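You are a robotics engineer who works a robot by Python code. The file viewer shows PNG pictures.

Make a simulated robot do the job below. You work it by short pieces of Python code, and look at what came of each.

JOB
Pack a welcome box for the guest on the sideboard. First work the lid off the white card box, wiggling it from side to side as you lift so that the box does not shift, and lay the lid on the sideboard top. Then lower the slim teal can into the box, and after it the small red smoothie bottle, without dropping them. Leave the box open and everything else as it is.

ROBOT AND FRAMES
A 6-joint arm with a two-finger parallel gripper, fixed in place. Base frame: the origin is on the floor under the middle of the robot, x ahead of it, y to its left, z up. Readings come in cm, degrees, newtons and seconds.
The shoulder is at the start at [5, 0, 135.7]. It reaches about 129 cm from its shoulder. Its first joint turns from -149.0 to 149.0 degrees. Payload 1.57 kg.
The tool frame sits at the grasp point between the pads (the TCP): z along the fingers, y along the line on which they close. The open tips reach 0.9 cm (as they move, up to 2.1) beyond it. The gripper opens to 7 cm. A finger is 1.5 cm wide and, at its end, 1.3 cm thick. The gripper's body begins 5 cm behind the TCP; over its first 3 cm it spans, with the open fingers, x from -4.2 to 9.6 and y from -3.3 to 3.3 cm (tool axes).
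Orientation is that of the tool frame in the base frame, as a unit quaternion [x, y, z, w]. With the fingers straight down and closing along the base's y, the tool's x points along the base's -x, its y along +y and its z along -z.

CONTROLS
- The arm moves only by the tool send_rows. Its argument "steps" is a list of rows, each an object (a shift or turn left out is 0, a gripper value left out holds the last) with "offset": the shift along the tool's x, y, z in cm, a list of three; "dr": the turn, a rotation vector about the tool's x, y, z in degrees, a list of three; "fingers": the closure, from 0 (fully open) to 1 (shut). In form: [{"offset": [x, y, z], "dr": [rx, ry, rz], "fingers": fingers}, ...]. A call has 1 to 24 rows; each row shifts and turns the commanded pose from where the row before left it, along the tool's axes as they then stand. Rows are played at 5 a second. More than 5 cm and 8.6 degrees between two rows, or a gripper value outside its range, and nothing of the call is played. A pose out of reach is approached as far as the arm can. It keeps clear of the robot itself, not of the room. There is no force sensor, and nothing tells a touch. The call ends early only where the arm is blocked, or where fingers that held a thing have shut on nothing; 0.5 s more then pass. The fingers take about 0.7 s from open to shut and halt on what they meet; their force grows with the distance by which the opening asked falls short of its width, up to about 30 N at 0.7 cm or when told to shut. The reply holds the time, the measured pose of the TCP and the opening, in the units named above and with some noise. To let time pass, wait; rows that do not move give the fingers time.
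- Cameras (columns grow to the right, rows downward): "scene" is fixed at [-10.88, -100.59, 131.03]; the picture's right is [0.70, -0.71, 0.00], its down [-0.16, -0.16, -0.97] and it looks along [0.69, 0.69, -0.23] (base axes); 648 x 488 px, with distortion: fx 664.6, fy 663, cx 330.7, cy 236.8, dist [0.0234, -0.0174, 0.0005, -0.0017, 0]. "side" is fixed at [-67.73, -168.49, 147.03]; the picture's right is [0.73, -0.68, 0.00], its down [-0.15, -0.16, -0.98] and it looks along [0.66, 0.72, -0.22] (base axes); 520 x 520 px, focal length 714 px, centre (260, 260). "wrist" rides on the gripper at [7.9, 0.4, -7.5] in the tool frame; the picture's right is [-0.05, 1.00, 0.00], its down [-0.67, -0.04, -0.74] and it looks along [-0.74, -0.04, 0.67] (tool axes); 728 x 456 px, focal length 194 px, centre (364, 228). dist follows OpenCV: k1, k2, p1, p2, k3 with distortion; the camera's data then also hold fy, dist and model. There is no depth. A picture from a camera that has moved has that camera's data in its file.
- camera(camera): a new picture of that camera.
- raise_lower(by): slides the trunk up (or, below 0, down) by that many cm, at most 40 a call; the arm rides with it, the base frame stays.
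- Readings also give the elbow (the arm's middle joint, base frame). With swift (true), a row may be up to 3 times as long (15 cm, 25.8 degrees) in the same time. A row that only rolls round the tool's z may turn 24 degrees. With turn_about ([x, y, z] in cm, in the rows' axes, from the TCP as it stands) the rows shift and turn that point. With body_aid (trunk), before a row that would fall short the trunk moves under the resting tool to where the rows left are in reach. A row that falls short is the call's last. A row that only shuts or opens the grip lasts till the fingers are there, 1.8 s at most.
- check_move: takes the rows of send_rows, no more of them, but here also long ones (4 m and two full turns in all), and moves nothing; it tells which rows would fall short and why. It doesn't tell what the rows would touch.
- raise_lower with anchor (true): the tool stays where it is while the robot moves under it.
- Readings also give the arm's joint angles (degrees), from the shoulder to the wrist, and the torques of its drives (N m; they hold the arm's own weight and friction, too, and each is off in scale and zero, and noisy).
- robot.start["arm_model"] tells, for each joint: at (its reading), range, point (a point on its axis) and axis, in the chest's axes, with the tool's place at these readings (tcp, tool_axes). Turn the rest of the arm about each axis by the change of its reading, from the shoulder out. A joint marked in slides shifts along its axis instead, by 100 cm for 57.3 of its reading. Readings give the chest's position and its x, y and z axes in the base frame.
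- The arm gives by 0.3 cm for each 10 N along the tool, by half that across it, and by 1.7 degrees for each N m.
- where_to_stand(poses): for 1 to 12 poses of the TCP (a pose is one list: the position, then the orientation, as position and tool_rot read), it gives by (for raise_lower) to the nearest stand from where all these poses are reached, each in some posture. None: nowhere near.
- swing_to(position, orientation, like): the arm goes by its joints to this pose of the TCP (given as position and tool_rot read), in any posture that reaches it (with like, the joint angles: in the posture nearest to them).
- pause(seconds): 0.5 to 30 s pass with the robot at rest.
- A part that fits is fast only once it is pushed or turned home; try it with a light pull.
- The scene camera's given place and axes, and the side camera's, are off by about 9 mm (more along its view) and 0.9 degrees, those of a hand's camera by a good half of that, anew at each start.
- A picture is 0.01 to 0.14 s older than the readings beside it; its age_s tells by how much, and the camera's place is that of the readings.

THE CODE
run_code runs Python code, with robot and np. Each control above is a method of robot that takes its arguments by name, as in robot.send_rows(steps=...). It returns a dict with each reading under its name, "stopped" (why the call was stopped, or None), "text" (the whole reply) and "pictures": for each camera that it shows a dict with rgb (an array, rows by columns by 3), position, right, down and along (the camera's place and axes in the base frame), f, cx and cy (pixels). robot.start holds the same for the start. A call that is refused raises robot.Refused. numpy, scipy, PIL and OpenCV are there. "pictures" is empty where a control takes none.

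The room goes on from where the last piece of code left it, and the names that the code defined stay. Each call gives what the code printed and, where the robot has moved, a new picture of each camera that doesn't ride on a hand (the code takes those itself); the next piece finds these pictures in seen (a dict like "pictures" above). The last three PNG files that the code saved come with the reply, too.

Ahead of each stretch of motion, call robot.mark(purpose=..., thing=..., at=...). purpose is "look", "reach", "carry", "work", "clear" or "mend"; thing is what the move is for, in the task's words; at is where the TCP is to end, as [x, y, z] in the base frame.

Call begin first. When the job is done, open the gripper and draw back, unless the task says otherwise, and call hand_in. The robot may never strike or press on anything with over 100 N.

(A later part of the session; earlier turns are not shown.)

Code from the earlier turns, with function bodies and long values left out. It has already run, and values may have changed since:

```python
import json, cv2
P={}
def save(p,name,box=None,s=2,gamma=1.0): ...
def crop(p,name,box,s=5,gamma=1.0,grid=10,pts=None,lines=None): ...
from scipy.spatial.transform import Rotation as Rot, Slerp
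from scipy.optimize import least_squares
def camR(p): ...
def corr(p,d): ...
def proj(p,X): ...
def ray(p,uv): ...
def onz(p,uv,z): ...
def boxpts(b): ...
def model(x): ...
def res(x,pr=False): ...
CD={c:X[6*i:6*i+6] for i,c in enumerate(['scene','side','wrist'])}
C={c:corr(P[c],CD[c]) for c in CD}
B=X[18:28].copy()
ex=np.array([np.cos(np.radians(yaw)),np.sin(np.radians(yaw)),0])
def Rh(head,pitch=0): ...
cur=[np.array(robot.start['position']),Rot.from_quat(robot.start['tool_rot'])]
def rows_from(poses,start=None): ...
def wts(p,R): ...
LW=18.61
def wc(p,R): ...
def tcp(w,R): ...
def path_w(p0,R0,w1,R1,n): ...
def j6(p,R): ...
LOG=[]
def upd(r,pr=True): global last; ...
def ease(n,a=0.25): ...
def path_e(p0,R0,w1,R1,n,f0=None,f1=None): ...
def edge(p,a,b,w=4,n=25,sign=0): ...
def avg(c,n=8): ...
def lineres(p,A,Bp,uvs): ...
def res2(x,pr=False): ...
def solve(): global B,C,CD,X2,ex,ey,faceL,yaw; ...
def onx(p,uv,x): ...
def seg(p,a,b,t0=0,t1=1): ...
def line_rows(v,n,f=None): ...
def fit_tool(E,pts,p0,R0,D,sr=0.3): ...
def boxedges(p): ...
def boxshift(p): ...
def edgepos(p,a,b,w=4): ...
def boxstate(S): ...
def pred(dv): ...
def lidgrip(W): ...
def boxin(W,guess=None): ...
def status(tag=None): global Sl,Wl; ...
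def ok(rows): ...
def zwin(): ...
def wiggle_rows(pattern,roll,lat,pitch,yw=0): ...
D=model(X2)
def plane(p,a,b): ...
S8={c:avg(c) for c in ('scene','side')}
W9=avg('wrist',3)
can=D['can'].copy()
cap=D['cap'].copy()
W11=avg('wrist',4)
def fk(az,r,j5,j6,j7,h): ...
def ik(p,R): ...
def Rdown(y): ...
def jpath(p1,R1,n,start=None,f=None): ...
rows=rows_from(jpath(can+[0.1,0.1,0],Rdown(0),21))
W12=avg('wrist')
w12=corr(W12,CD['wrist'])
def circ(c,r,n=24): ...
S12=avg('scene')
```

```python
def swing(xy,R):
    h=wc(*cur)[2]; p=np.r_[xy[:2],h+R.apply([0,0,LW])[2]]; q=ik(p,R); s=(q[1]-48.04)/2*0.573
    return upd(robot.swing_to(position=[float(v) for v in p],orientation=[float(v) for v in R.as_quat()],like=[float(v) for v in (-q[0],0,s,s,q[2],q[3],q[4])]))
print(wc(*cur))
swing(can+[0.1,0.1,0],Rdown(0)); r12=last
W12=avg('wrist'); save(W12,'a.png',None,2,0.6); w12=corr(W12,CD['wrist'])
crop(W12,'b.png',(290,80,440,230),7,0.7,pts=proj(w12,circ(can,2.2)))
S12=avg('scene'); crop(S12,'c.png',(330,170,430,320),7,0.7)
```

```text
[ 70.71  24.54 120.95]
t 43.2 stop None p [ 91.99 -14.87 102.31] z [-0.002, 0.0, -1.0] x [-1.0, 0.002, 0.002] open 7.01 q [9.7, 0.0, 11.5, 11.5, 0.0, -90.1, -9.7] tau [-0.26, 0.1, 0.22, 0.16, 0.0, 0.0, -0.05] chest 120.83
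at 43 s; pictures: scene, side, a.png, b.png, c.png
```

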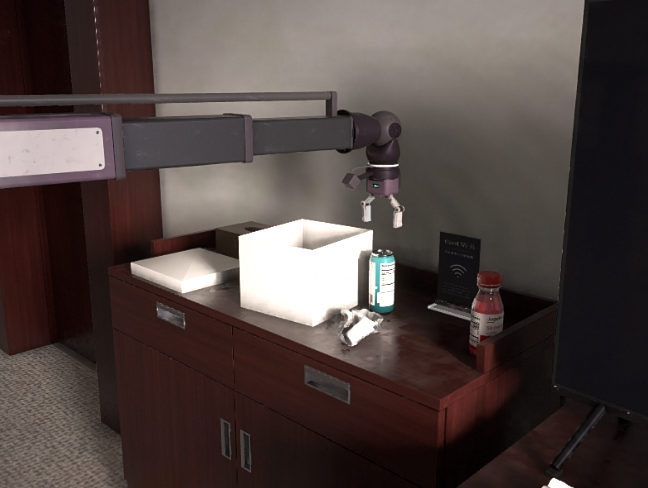

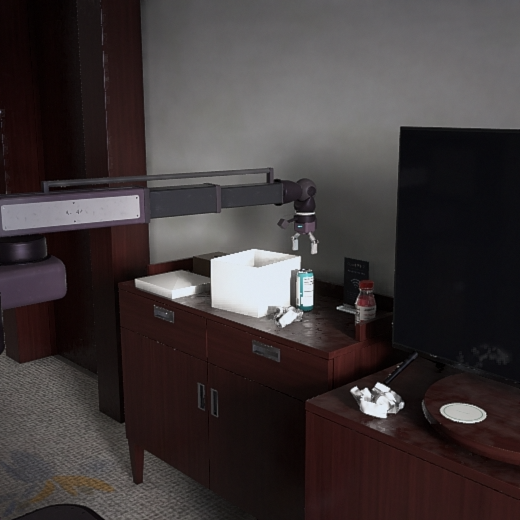

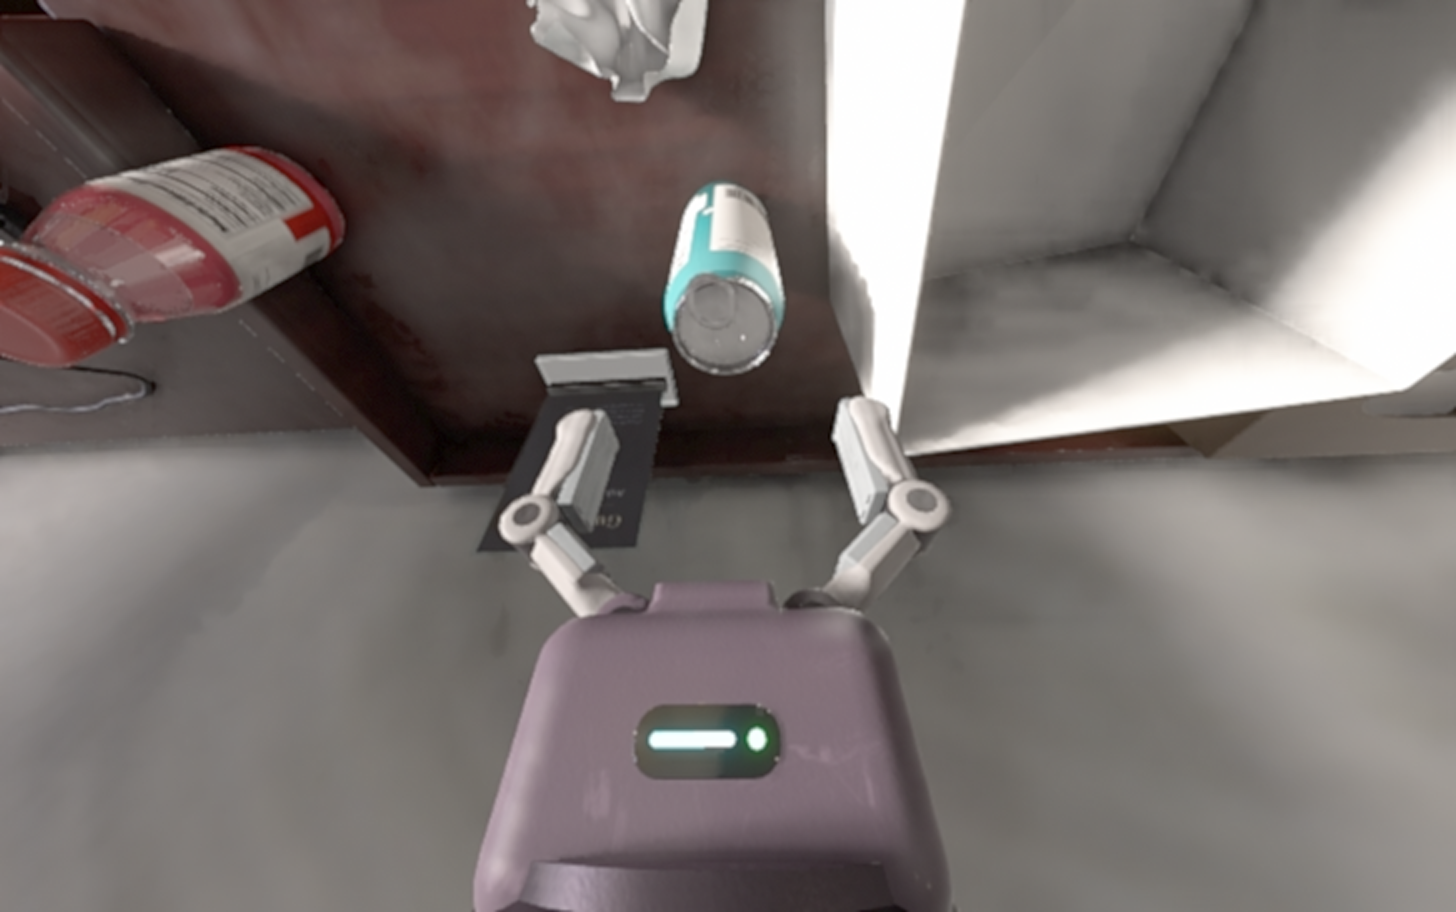

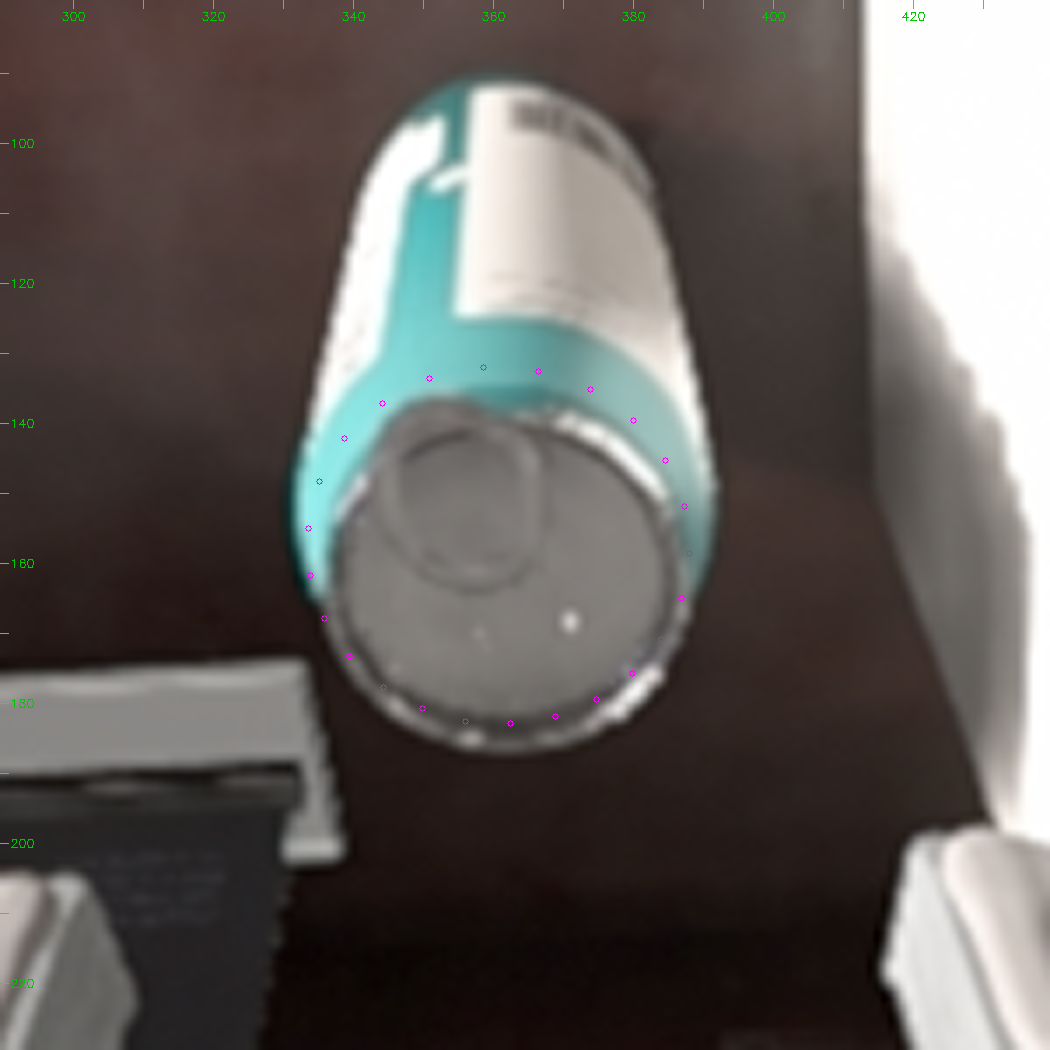

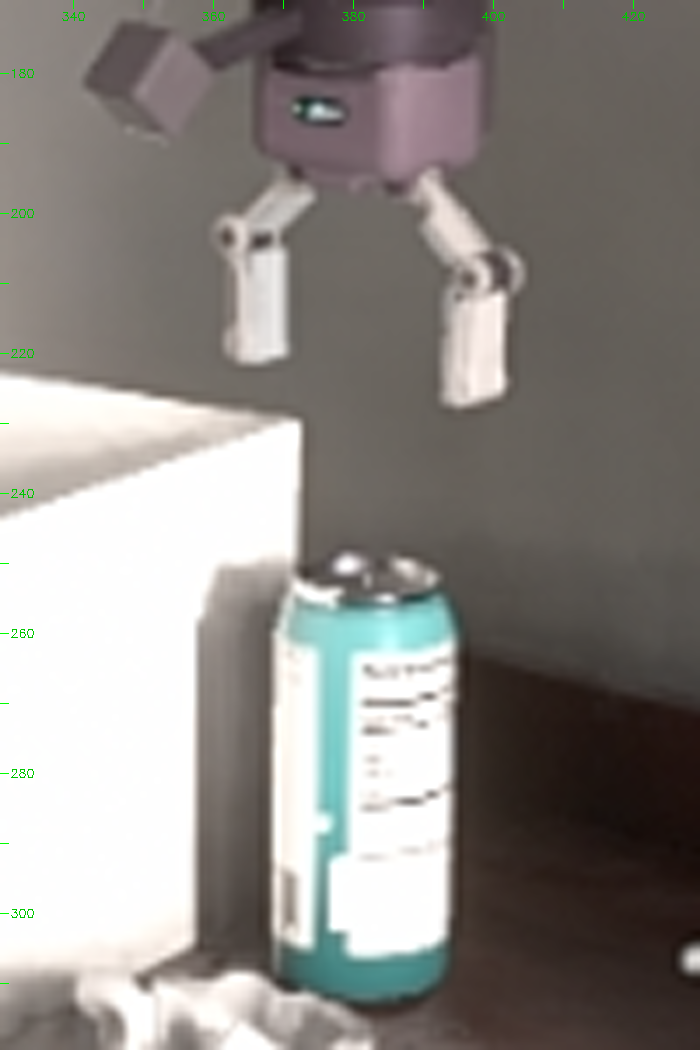

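```python
print(last['text'])
S12={c:avg(c) for c in ('scene','side')}
crop(S12['scene'],'a.png',(220,205,400,355),7,1.6)
crop(S12['side'],'b.png',(195,240,320,335),10,1.6)
d=np.abs(S12['scene']['rgb']-P['scene']['rgb']); save(np.clip(d*3,0,255),'c.png',(90,180,580,440),3)
print([onz(w12,uv,98.3) for uv in [(702,194.5),(450,228),(482,0),(727,178)]],[onz(w12,uv,82.2) for uv in [(414.5,151),(412,0)]])
```

```text
time_s: 43.2
position: [91.99, -14.87, 102.31]
tool_rot: [0.001, 1.0, 0.0, -0.001]
opening: 7.01
joint angles: [9.7, 0.0, 11.5, 11.5, 0.0, -90.1, -9.7]
joint torques: [-0.26, 0.1, 0.22, 0.16, 0.0, 0.0, -0.05]
elbow: [81.9, -13.23, 121.1]
trunk travel left (down, up): [-70.4, 26.6]
chest position: [0.02, -0.08, 120.83]
chest axes: [[1.0, 0.0, 0.0], [0.0, 1.0, 0.0002], [0.0, -0.0002, 1.0]]
[array([94.79, 11.17, 98.3 ]), array([97.47, -7.22, 98.3 ]), array([83.8, -9.6, 98.3]), array([93.31, 11.13, 98.3 ])] [array([98.11, -7.47, 82.2 ]), array([83.29, -9.67, 82.2 ])]
at 43 s; pictures: a.png, b.png, c.png
```

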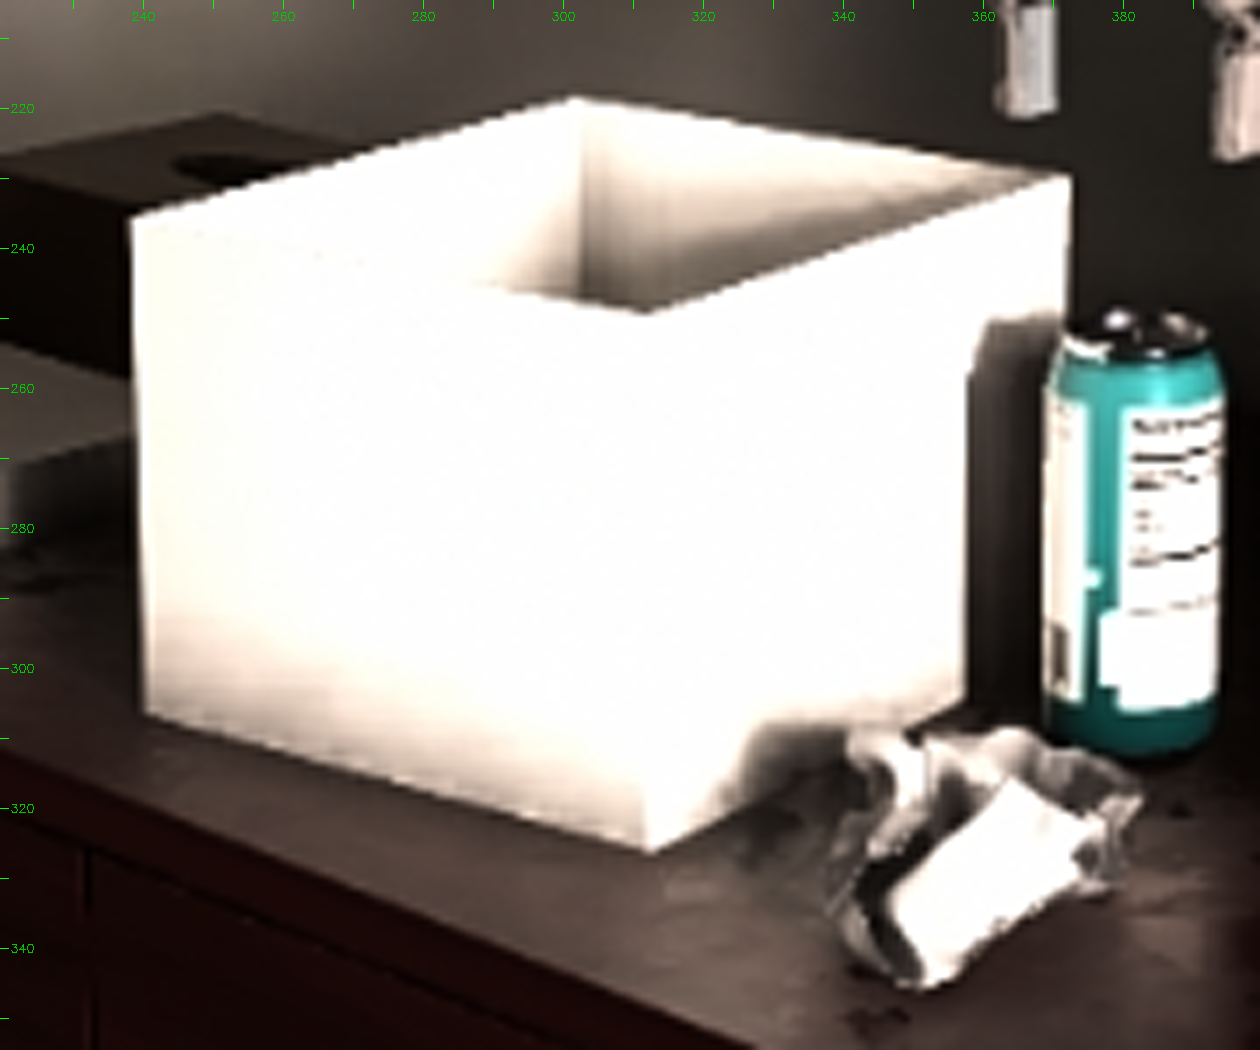

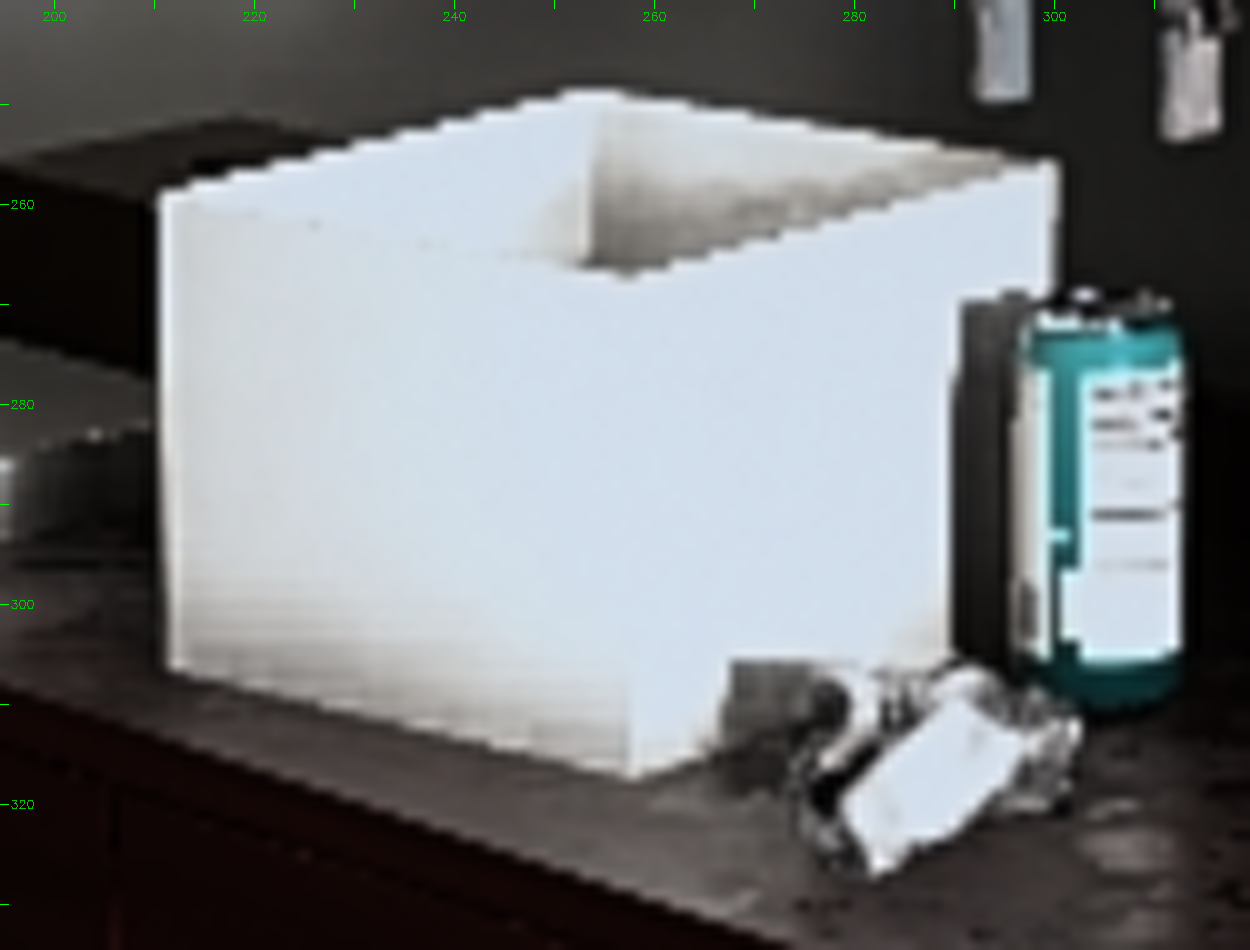

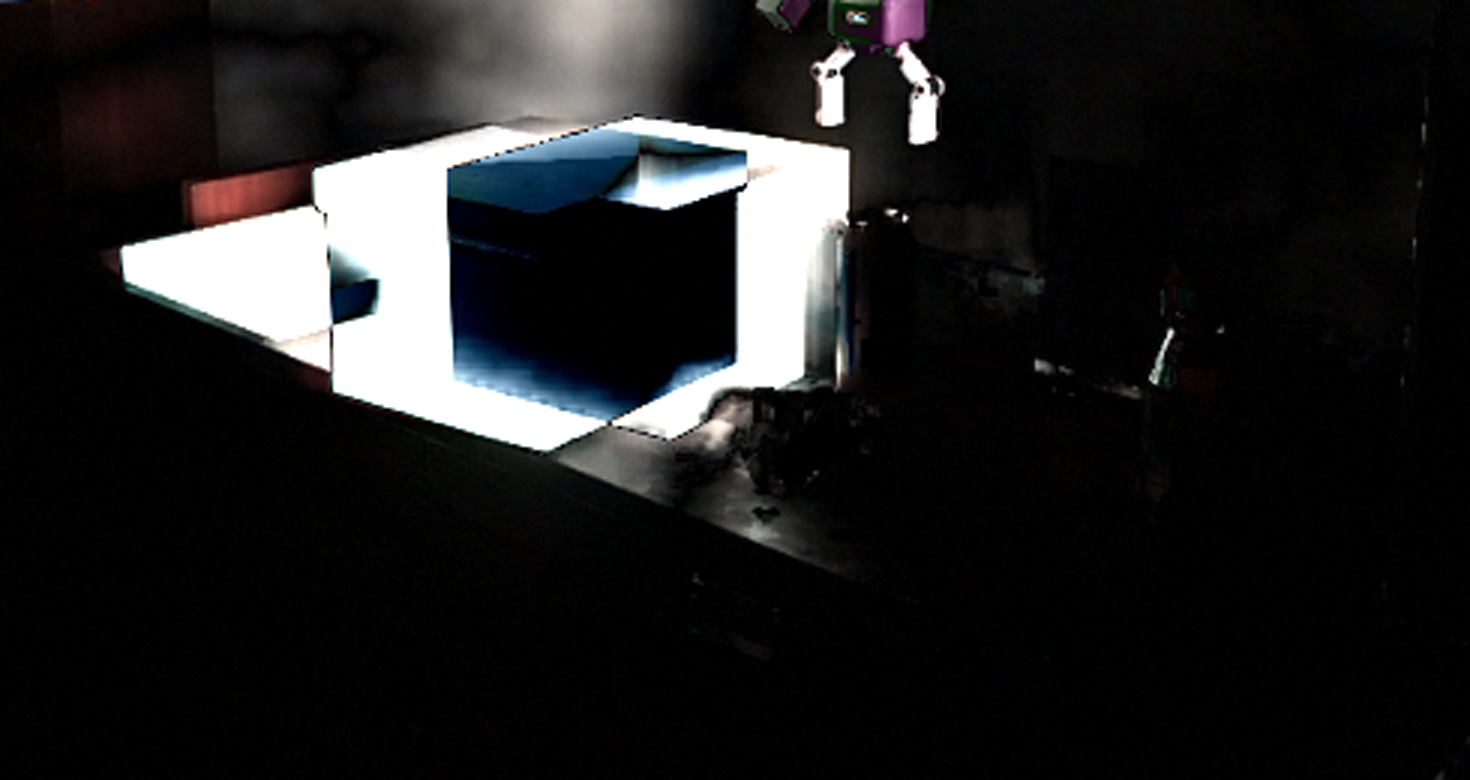

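```python
def bpts(c,zr=98.3):
    b=B.copy(); b[:3]=c[:3]; Dd=boxpts(b)
    for n in ('FL','FR','BL','BR'): Dd['u'+n]=np.r_[Dd['b'+n][:2],zr]
    return Dd
def fitbox(S,c0,skip=()):
    c=np.r_[c0,98.3]
    for it in range(3):
        Dd=bpts(c,c[3]); M=[]
        for cam in ('scene','side'):
            for a,b,t0,t1 in [('bFL','bFR',.1,.9),('bFL','uFL',.1,.9),('uFL','uBL',.1,.8),('uBL','uBR',.15,.6),('bBR','uBR',.78,.96),('bFR','bBR',.02,.15),('uFR','uBR',.1,.6)]:
                if (a,b) in skip: continue
                e=edge(S[cam],*seg(C[cam],Dd[a],Dd[b],t0,t1),w=3); M.append((cam,a,b,e))
        def f(x):
            Dd=bpts(x,x[3]); r=[]
            for cam,a,b,e in M:
                A,Bq=proj(C[cam],Dd[a]),proj(C[cam],Dd[b]); d=(Bq-A)/np.linalg.norm(Bq-A)
                r+=[(q-A)@[-d[1],d[0]] for q in e[:2]]
            return np.array(r)
        s=least_squares(f,c,loss='soft_l1',f_scale=.4); c=s.x
    return c,np.abs(s.fun).mean()
print('before',fitbox(S8,[78.5,4.8,8.2])); cN,e=fitbox(S12,[85.3,.6,9]); print('now',cN,e)
print([ (r['time_s'],r['trunk travel left (down, up)'],r['chest position'],r['elbow']) for r in LOG[-3:]])
q0=ik(np.array(LOG[-2]['position']),Rot.from_quat(LOG[-2]['tool_rot'])); q1=ik(*cur)
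hp=np.array([[sx*.75,sy*y,z] for sx in(-1,1) for sy in(-1,1) for y,z in((3.5,1.1),(4.8,1.1),(5.1,-2.7))]+[[x,y,-5] for x in(-4.2,9.6) for y in(-3.3,3.3)])
for t in np.linspace(0,1,11):
    p,R=fk(*(q0+(q1-q0)*t)); w=p+R.apply(hp); print(round(t,1),p,'lowest',w[np.argmin(w[:,2])],'tips max x',w[:12,0].max().round(1))
print(bpts([78.5,4.8,8.2])['uBR'],bpts(cN)['uBR'])
```

```text
before (array([78.53,  4.93,  8.36, 98.12]), np.float64(0.15624523216333852))
now [85.66  0.93  8.23 98.11] 0.16167928794083355
[(38.1, [-70.4, 26.6], [0.01, -0.06, 120.79], [41.41, 30.73, 121.0]), (40.4, [-70.4, 26.6], [-0.02, -0.03, 120.79], [61.61, 20.7, 120.84]), (43.2, [-70.4, 26.6], [0.02, -0.08, 120.83], [81.9, -13.23, 121.1])]
0.0 [ 83.95  15.61 111.4 ] lowest [ 82.99  16.92 106.69] tips max x 86.5
0.1 [ 85.39  12.29 109.91] lowest [ 84.26  14.03 105.39] tips max x 87.9
0.2 [ 86.63   9.05 108.49] lowest [ 85.38  11.23 104.19] tips max x 89.1
0.3 [ 87.7    5.89 107.17] lowest [ 86.37   8.5  103.13] tips max x 90.0
0.4 [ 88.61   2.81 105.96] lowest [ 87.25   5.83 102.24] tips max x 90.8
0.5 [ 89.39  -0.2  104.89] lowest [ 88.05   3.22 101.52] tips max x 91.4
0.6 [ 90.07  -3.15 103.99] lowest [ 88.79   0.63 101.01] tips max x 91.8
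0.7 [ 90.66  -6.07 103.27] lowest [ 89.47  -1.96 100.72] tips max x 92.2
0.8 [ 91.17  -8.98 102.74] lowest [ 90.11  -4.58 100.65] tips max x 92.4
0.9 [ 91.62 -11.9  102.42] lowest [ 90.71  -7.27 100.82] tips max x 92.6
1.0 [ 91.99 -14.87 102.31] lowest [ 92.75 -10.07 101.21] tips max x 92.8
[90.76 -3.42 98.3 ] [97.93 -7.29 98.3 ]
at 43 s; pictures: none, as the robot has not moved
```

```python
def tang(p,uv,c,r):
    d=ray(p,uv)[:2]; d/=np.linalg.norm(d); v=c-p['position'][:2]; return abs(d[0]*v[1]-d[1]*v[0])-r
eL=edge(W12,(333.5,138),(339.5,112),w=3); eR=edge(W12,(390.3,138),(384.8,112),w=3)
sL=edge(P['scene'],(368.5,265),(368.3,300),w=3); sR=edge(P['scene'],(394.7,265),(393.7,300),w=3)
rim=[(335.7,163),(388.7,161),(365,137.5),(362,187),(343.5,180.5),(381.5,179.3),(381,144)]
def f(x):
    r=[tang(w12,uv,x[:2],x[2])/.04 for uv in eL[:2]+eR[:2]]+[tang(C['scene'],uv,x[:2],x[2])/.12 for uv in sL[:2]+sR[:2]]
    r+=[(np.linalg.norm(onz(w12,uv,x[3])[:2]-x[:2])-x[4])/.05 for uv in rim]
    r+=list((proj(C['scene'],np.r_[x[:2],x[3]])-(382,252.3))/.6)
    return np.array(r)
s=least_squares(f,[92,-15,2.7,95.4,2.2]); print(s.x,s.fun); canf=s.x
crop(W12,'a.png',(0,50,200,200),6,0.7,pts=np.r_[proj(w12,circ(cap,2.05)),proj(w12,circ([cap[0],cap[1],83],2.9))])
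def tri(L):
    A=np.zeros((3,3)); b=np.zeros(3)
    for p,uv in L:
        d=ray(p,uv); M=np.eye(3)-np.outer(d,d); A+=M; b+=M@p['position']
    return np.linalg.solve(A,b)
print('TV corner',tri([(C['scene'],(552,391)),(C['side'],(391.7,347)),(C['wrist'],(246,150))]))
```

```text
[ 92.22 -14.93   2.63  95.54   2.22] [ 0.19  0.2  -0.19 -0.57  1.26  0.78 -0.49 -0.43 -1.13 -0.49 -0.15  0.44  0.74  0.08  0.5   0.4  -1.37]
TV corner [ 78.42 -59.87  84.71]
at 43 s; pictures: a.png
```

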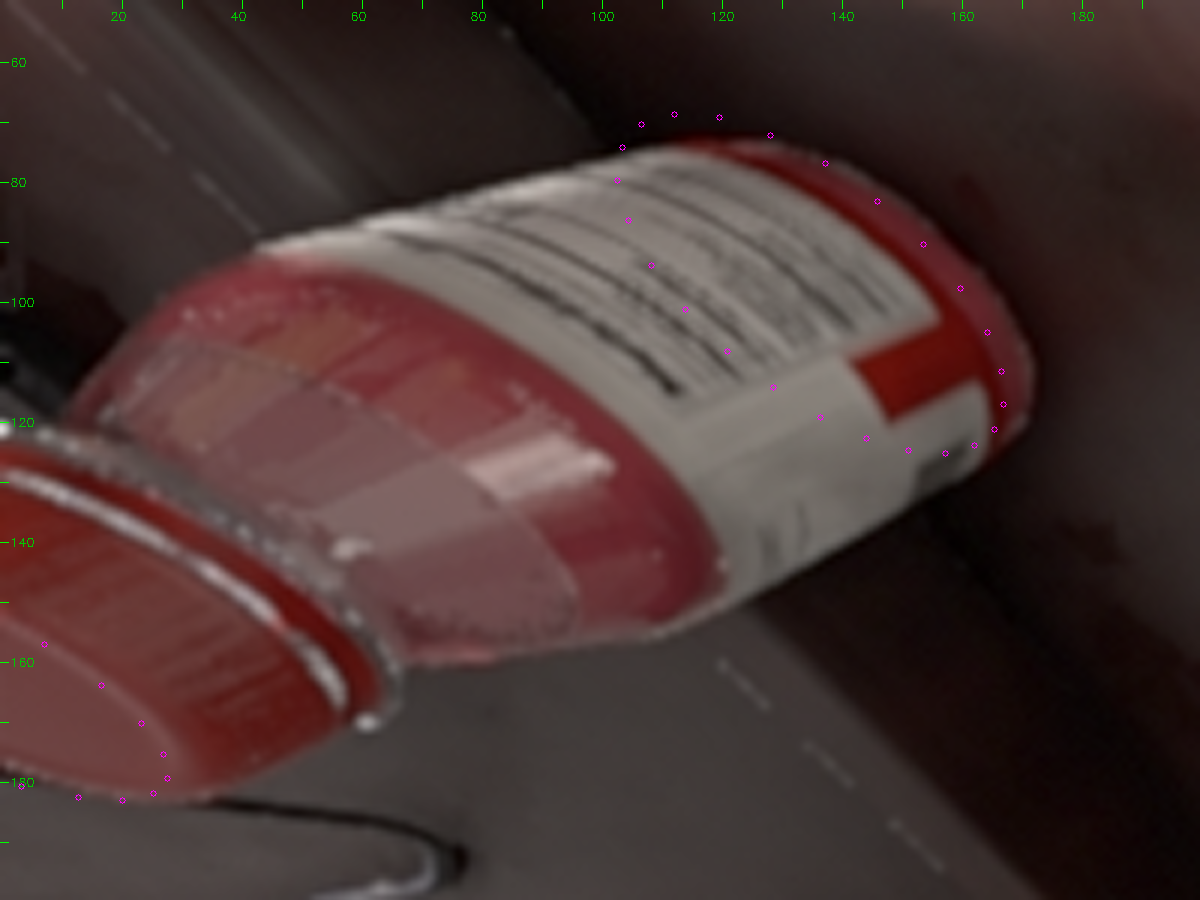

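```python
robot.mark(purpose='reach',thing='slim teal can',at=[92.0,-14.9,93.0])
upd(robot.raise_lower(by=-9.3))
W13=avg('wrist',4); save(W13,'a.png',None,1.5,0.7)
S13={c:avg(c,4) for c in ('scene','side')}; crop(S13['scene'],'c.png',(320,190,440,330),6,0.7)
```

```text
t 44.8 stop None p [ 91.87 -14.92  93.07] z [-0.0, -0.002, -1.0] x [-1.0, 0.002, -0.0] open 7.01 q [9.7, 0.0, 11.5, 11.5, -0.1, -90.0, -9.7] tau [0.03, 0.08, 0.09, 0.02, 0.01, 0.01, 0.0] chest 111.72
at 45 s; pictures: scene, side, a.png, c.png
```

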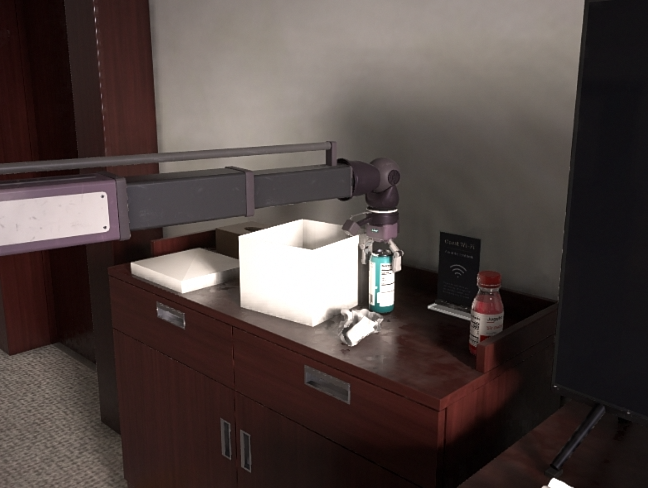

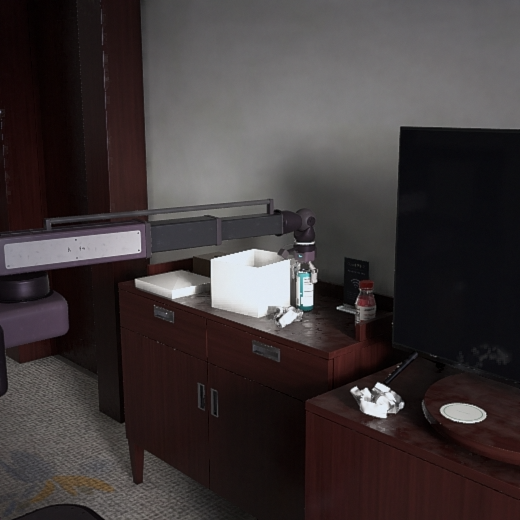

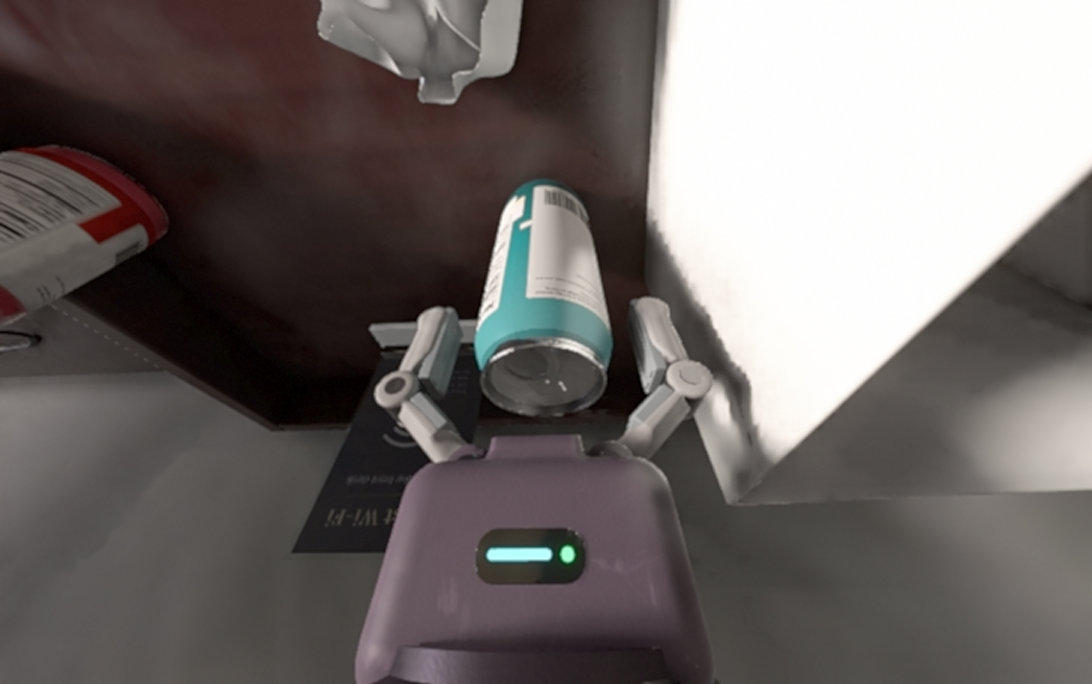

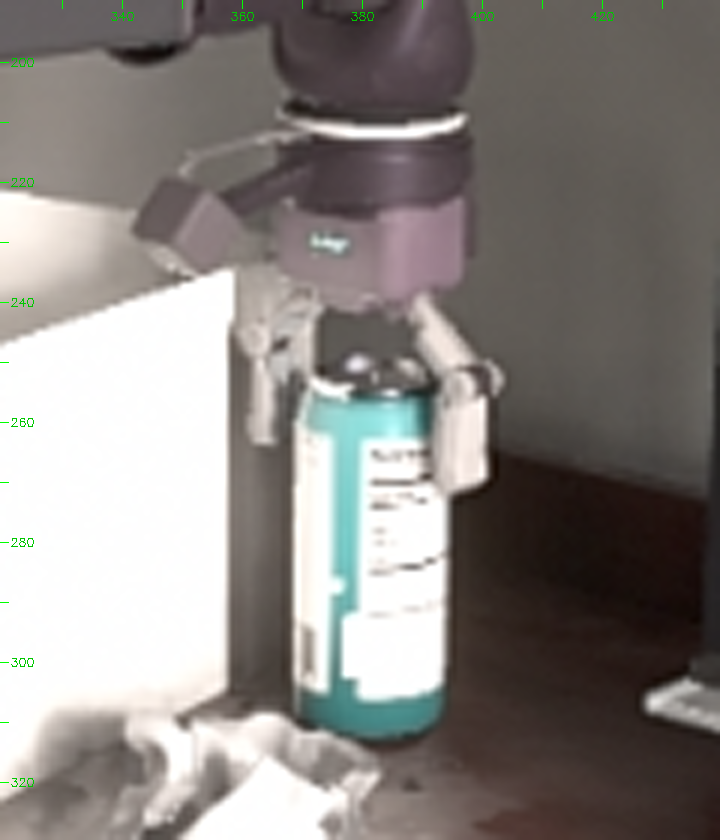

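```python
upd(robot.send_rows(steps=[dict(fingers=0.38)])); zg=93.04
W14=avg('wrist',4)
assert 4.8<last['opening']<5.6
tgt=np.r_[cN[:2],93.3]+ex*4.0
robot.mark(purpose='carry',thing='slim teal can',at=[float(v) for v in tgt])
upd(robot.raise_lower(by=19.5))
W15=avg('wrist',4); save(np.hstack([W14['rgb'][80:320,250:480],W15['rgb'][80:320,250:480]]),'a.png',None,3,0.7)
S15={c:avg(c,4) for c in ('scene','side')}; print(fitbox(S15,cN[:3])); save(W15,'b.png',None,1.5,0.8)
```

```text
t 45.6 stop None p [ 91.87 -14.91  93.07] z [0.0, -0.004, -1.0] x [-1.0, -0.002, 0.0] open 5.29 q [9.7, 0.0, 11.5, 11.5, -0.2, -90.0, -9.7] tau [-0.01, 0.06, 0.25, 0.17, 0.02, -0.04, 0.0] chest 111.72
t 48.2 stop None p [ 91.95 -14.83 112.54] z [0.0, -0.002, -1.0] x [-1.0, -0.002, 0.0] open 5.29 q [9.7, 0.0, 11.5, 11.5, -0.1, -90.0, -9.7] tau [-0.59, 0.07, 0.37, 0.23, 0.02, 0.04, 0.02] chest 131.24
(array([85.66,  0.92,  8.15, 98.11]), np.float64(0.15452573398577374))
at 48 s; pictures: scene, side, a.png, b.png
```

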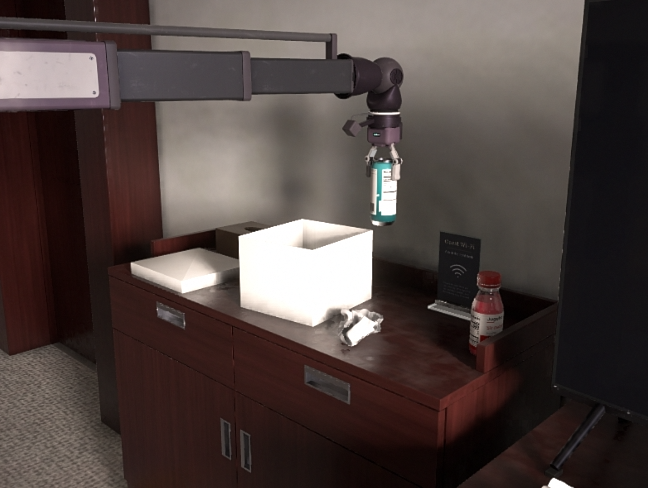

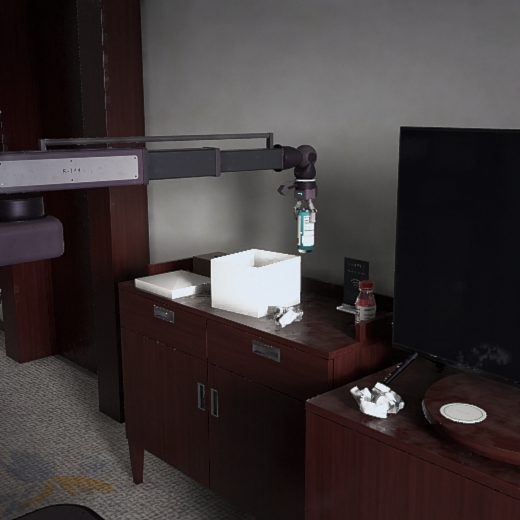

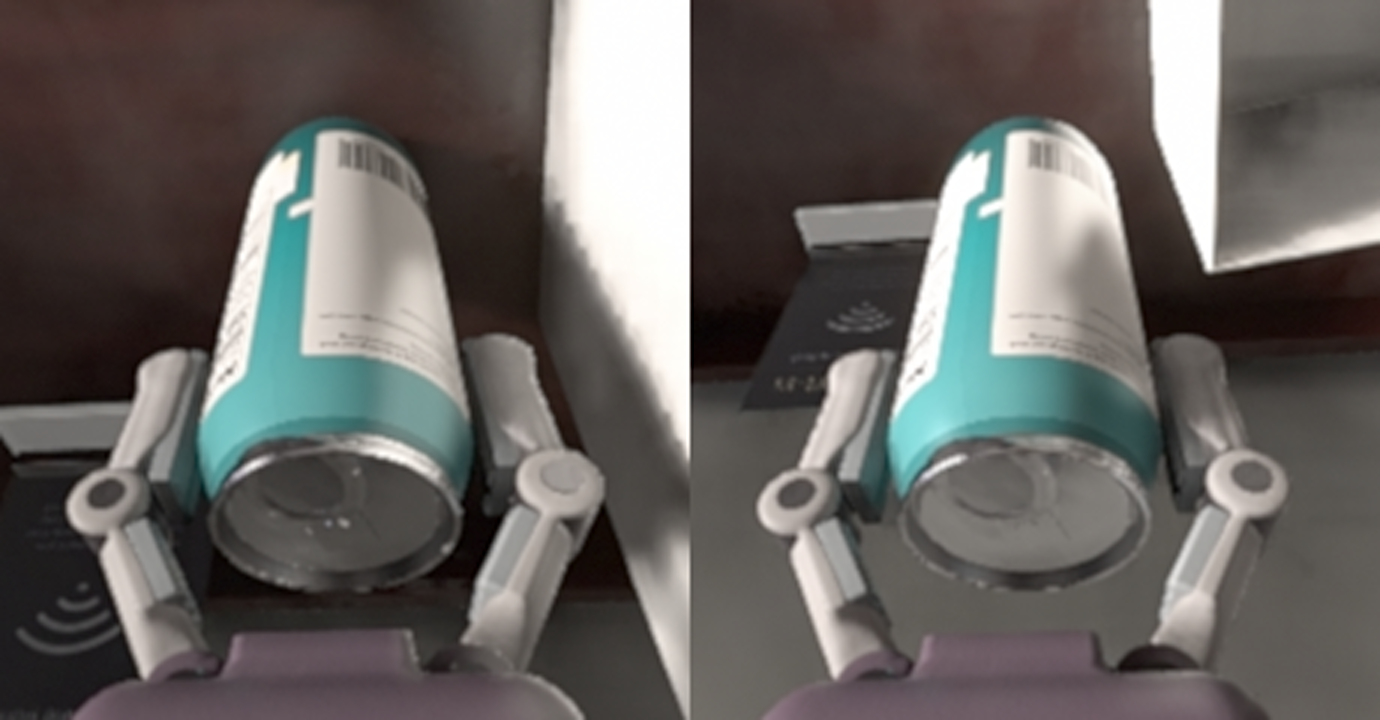

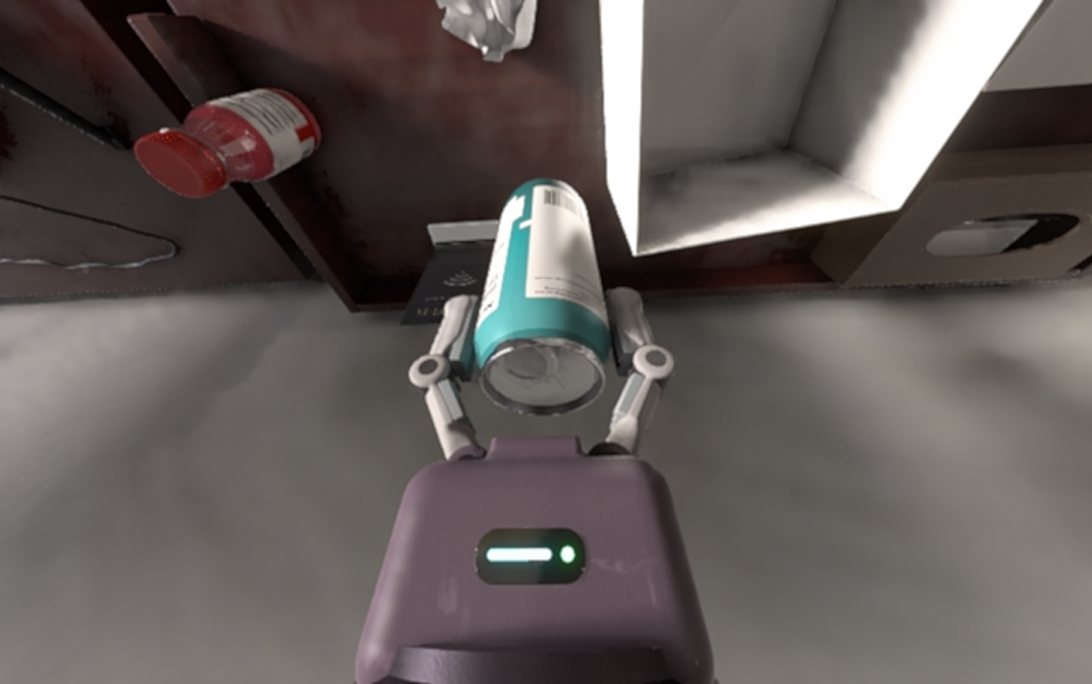

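```python
def flat(xy,y0,y1,n,f=None):
    st=(cur[0].copy(),Rdown(y0))
    for k in (n,n+1,n+2,n+3):
        rows=rows_from(path_e(*st,np.r_[xy[:2],0],Rdown(y1),k,f1=f),st)
        if ok(rows): break
    else: raise Exception(robot.check_move(steps=rows)['text'])
    upd(robot.send_rows(steps=rows)); print([l for l in last['text'].split('\n') if 'reach' in l])
print(zwin())
flat(tgt,0,8,8)
W16=avg('wrist',4); S16={c:avg(c,4) for c in ('scene','side')}; print(fitbox(S16,cN[:3])); w16=corr(W16,CD['wrist'])
Dd=bpts(cN,98.15)
crop(W16,'a.png',(200,0,540,290),4,0.9,pts=[proj(w16,Dd[k]) for k in ('uBL','uBR','bBL','bBR')])
w15=corr(W15,CD['wrist'])
print('floor corner',tri([(w12,(567,119)),(w15,(523,99))]))
```

```text
[-0.2, -0.1, -0.0, 0.1, 0.2]
t 50.2 stop None p [ 89.68   1.32 112.61] z [-0.002, 0.002, -1.0] x [-0.99, -0.138, 0.002] open 5.29 q [-1.0, 0.0, 10.5, 10.5, 0.1, -90.2, -6.9] tau [0.1, 0.06, 0.14, 0.06, 0.13, 0.0, -0.05] chest 131.21
[]
(array([85.66,  0.92,  8.14, 98.11]), np.float64(0.15349792156701425))
floor corner [94.97 11.88 82.49]
at 50 s; pictures: scene, side, a.png
```

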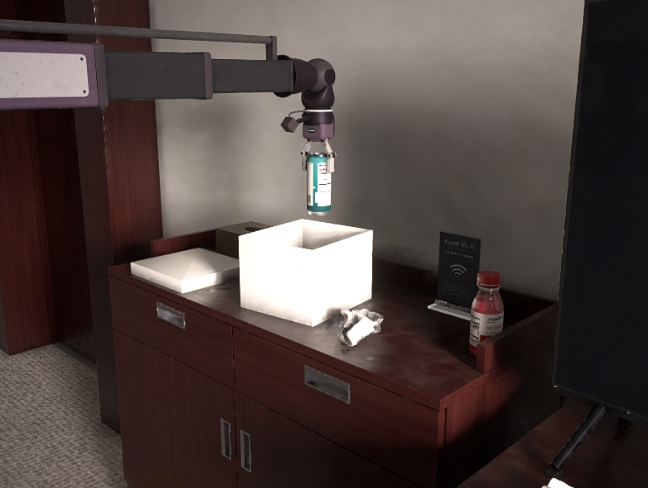

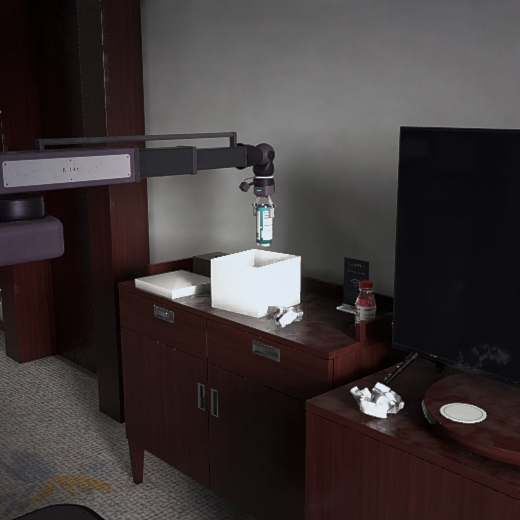

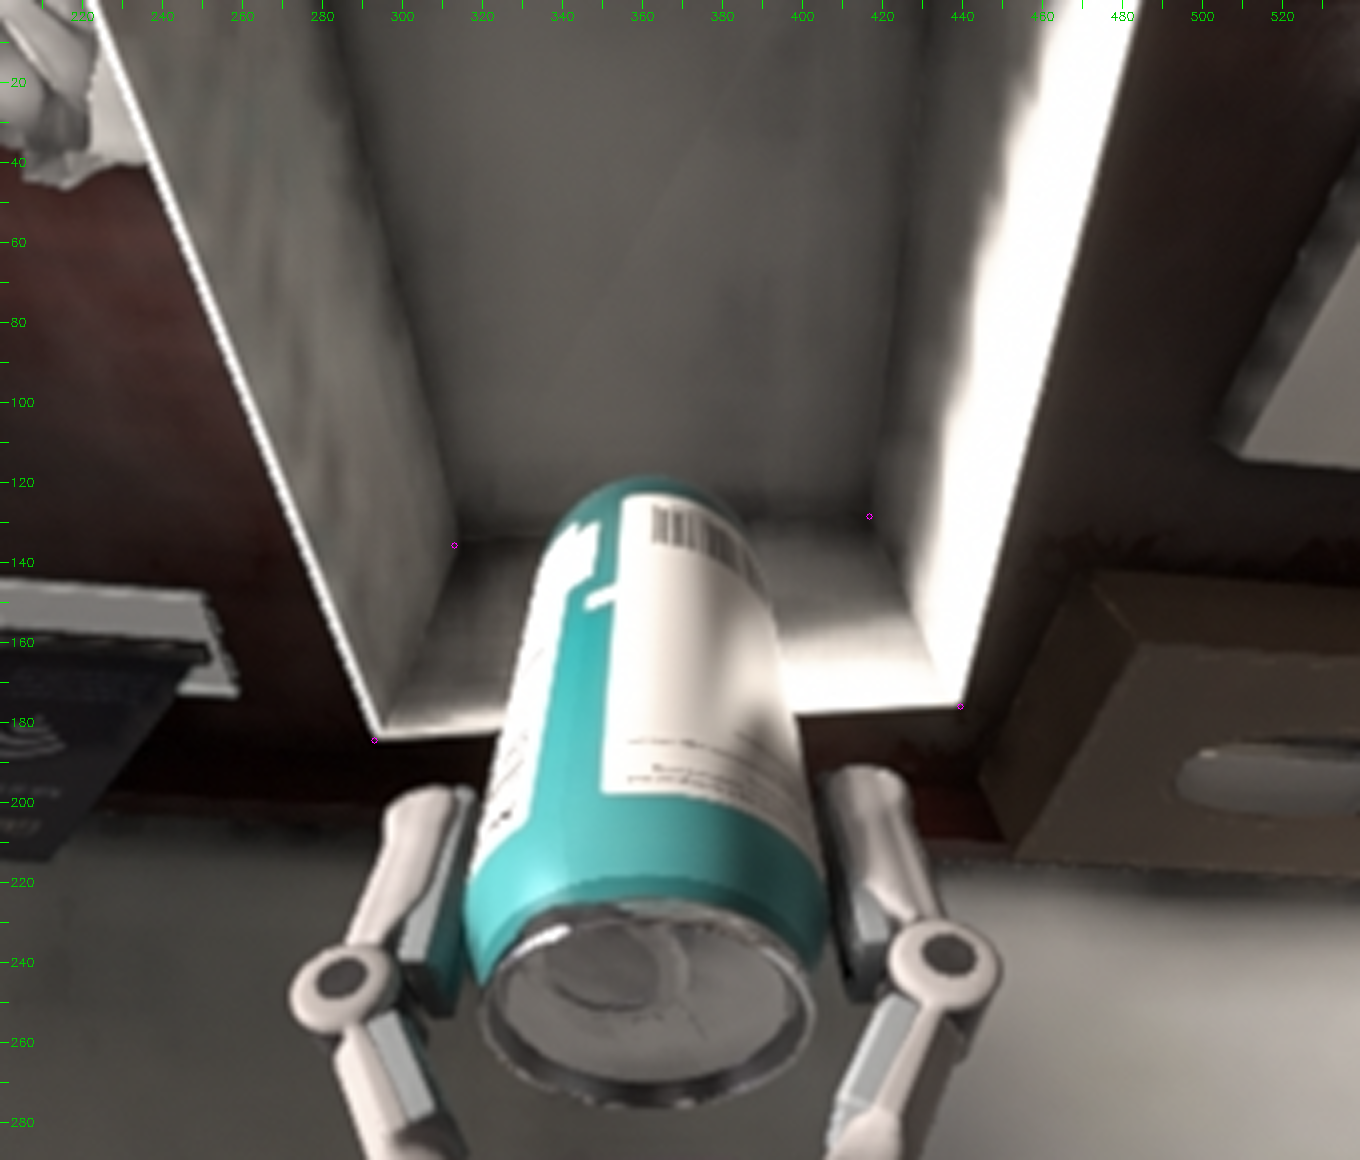

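```python
upd(robot.raise_lower(by=-19.3))
W17=avg('wrist',4); save(W17,'a.png',None,1.5,0.8)
def reg(a,b,box):
    A=a['rgb'][box[1]:box[3],box[0]:box[2]].mean(2).astype(np.float32); Bq=b['rgb'][box[1]:box[3],box[0]:box[2]].mean(2).astype(np.float32)
    return cv2.phaseCorrelate(A,Bq,cv2.createHanningWindow(A.shape[::-1],cv2.CV_32F))
print(reg(W16,W17,(335,170,390,240)),reg(W16,W17,(340,120,385,160)))
S17=avg('scene',4); crop(S17,'c.png',(230,140,400,330),5,1.0)
w17=corr(W17,CD['wrist'])
```

```text
t 52.8 stop None p [89.46  1.53 93.38] z [-0.002, 0.006, -1.0] x [-0.99, -0.138, 0.002] open 5.29 q [-1.0, 0.0, 10.5, 10.5, 0.3, -90.0, -7.0] tau [0.96, 0.09, -2.24, -2.45, -0.47, -0.52, -0.01] chest 111.88
((0.21972418167344188, -0.0012678057831720935), 0.5164928749755576) ((0.30063154099263656, 0.713849405250155), 0.8385857168833415)
at 53 s; pictures: scene, side, a.png, c.png
```

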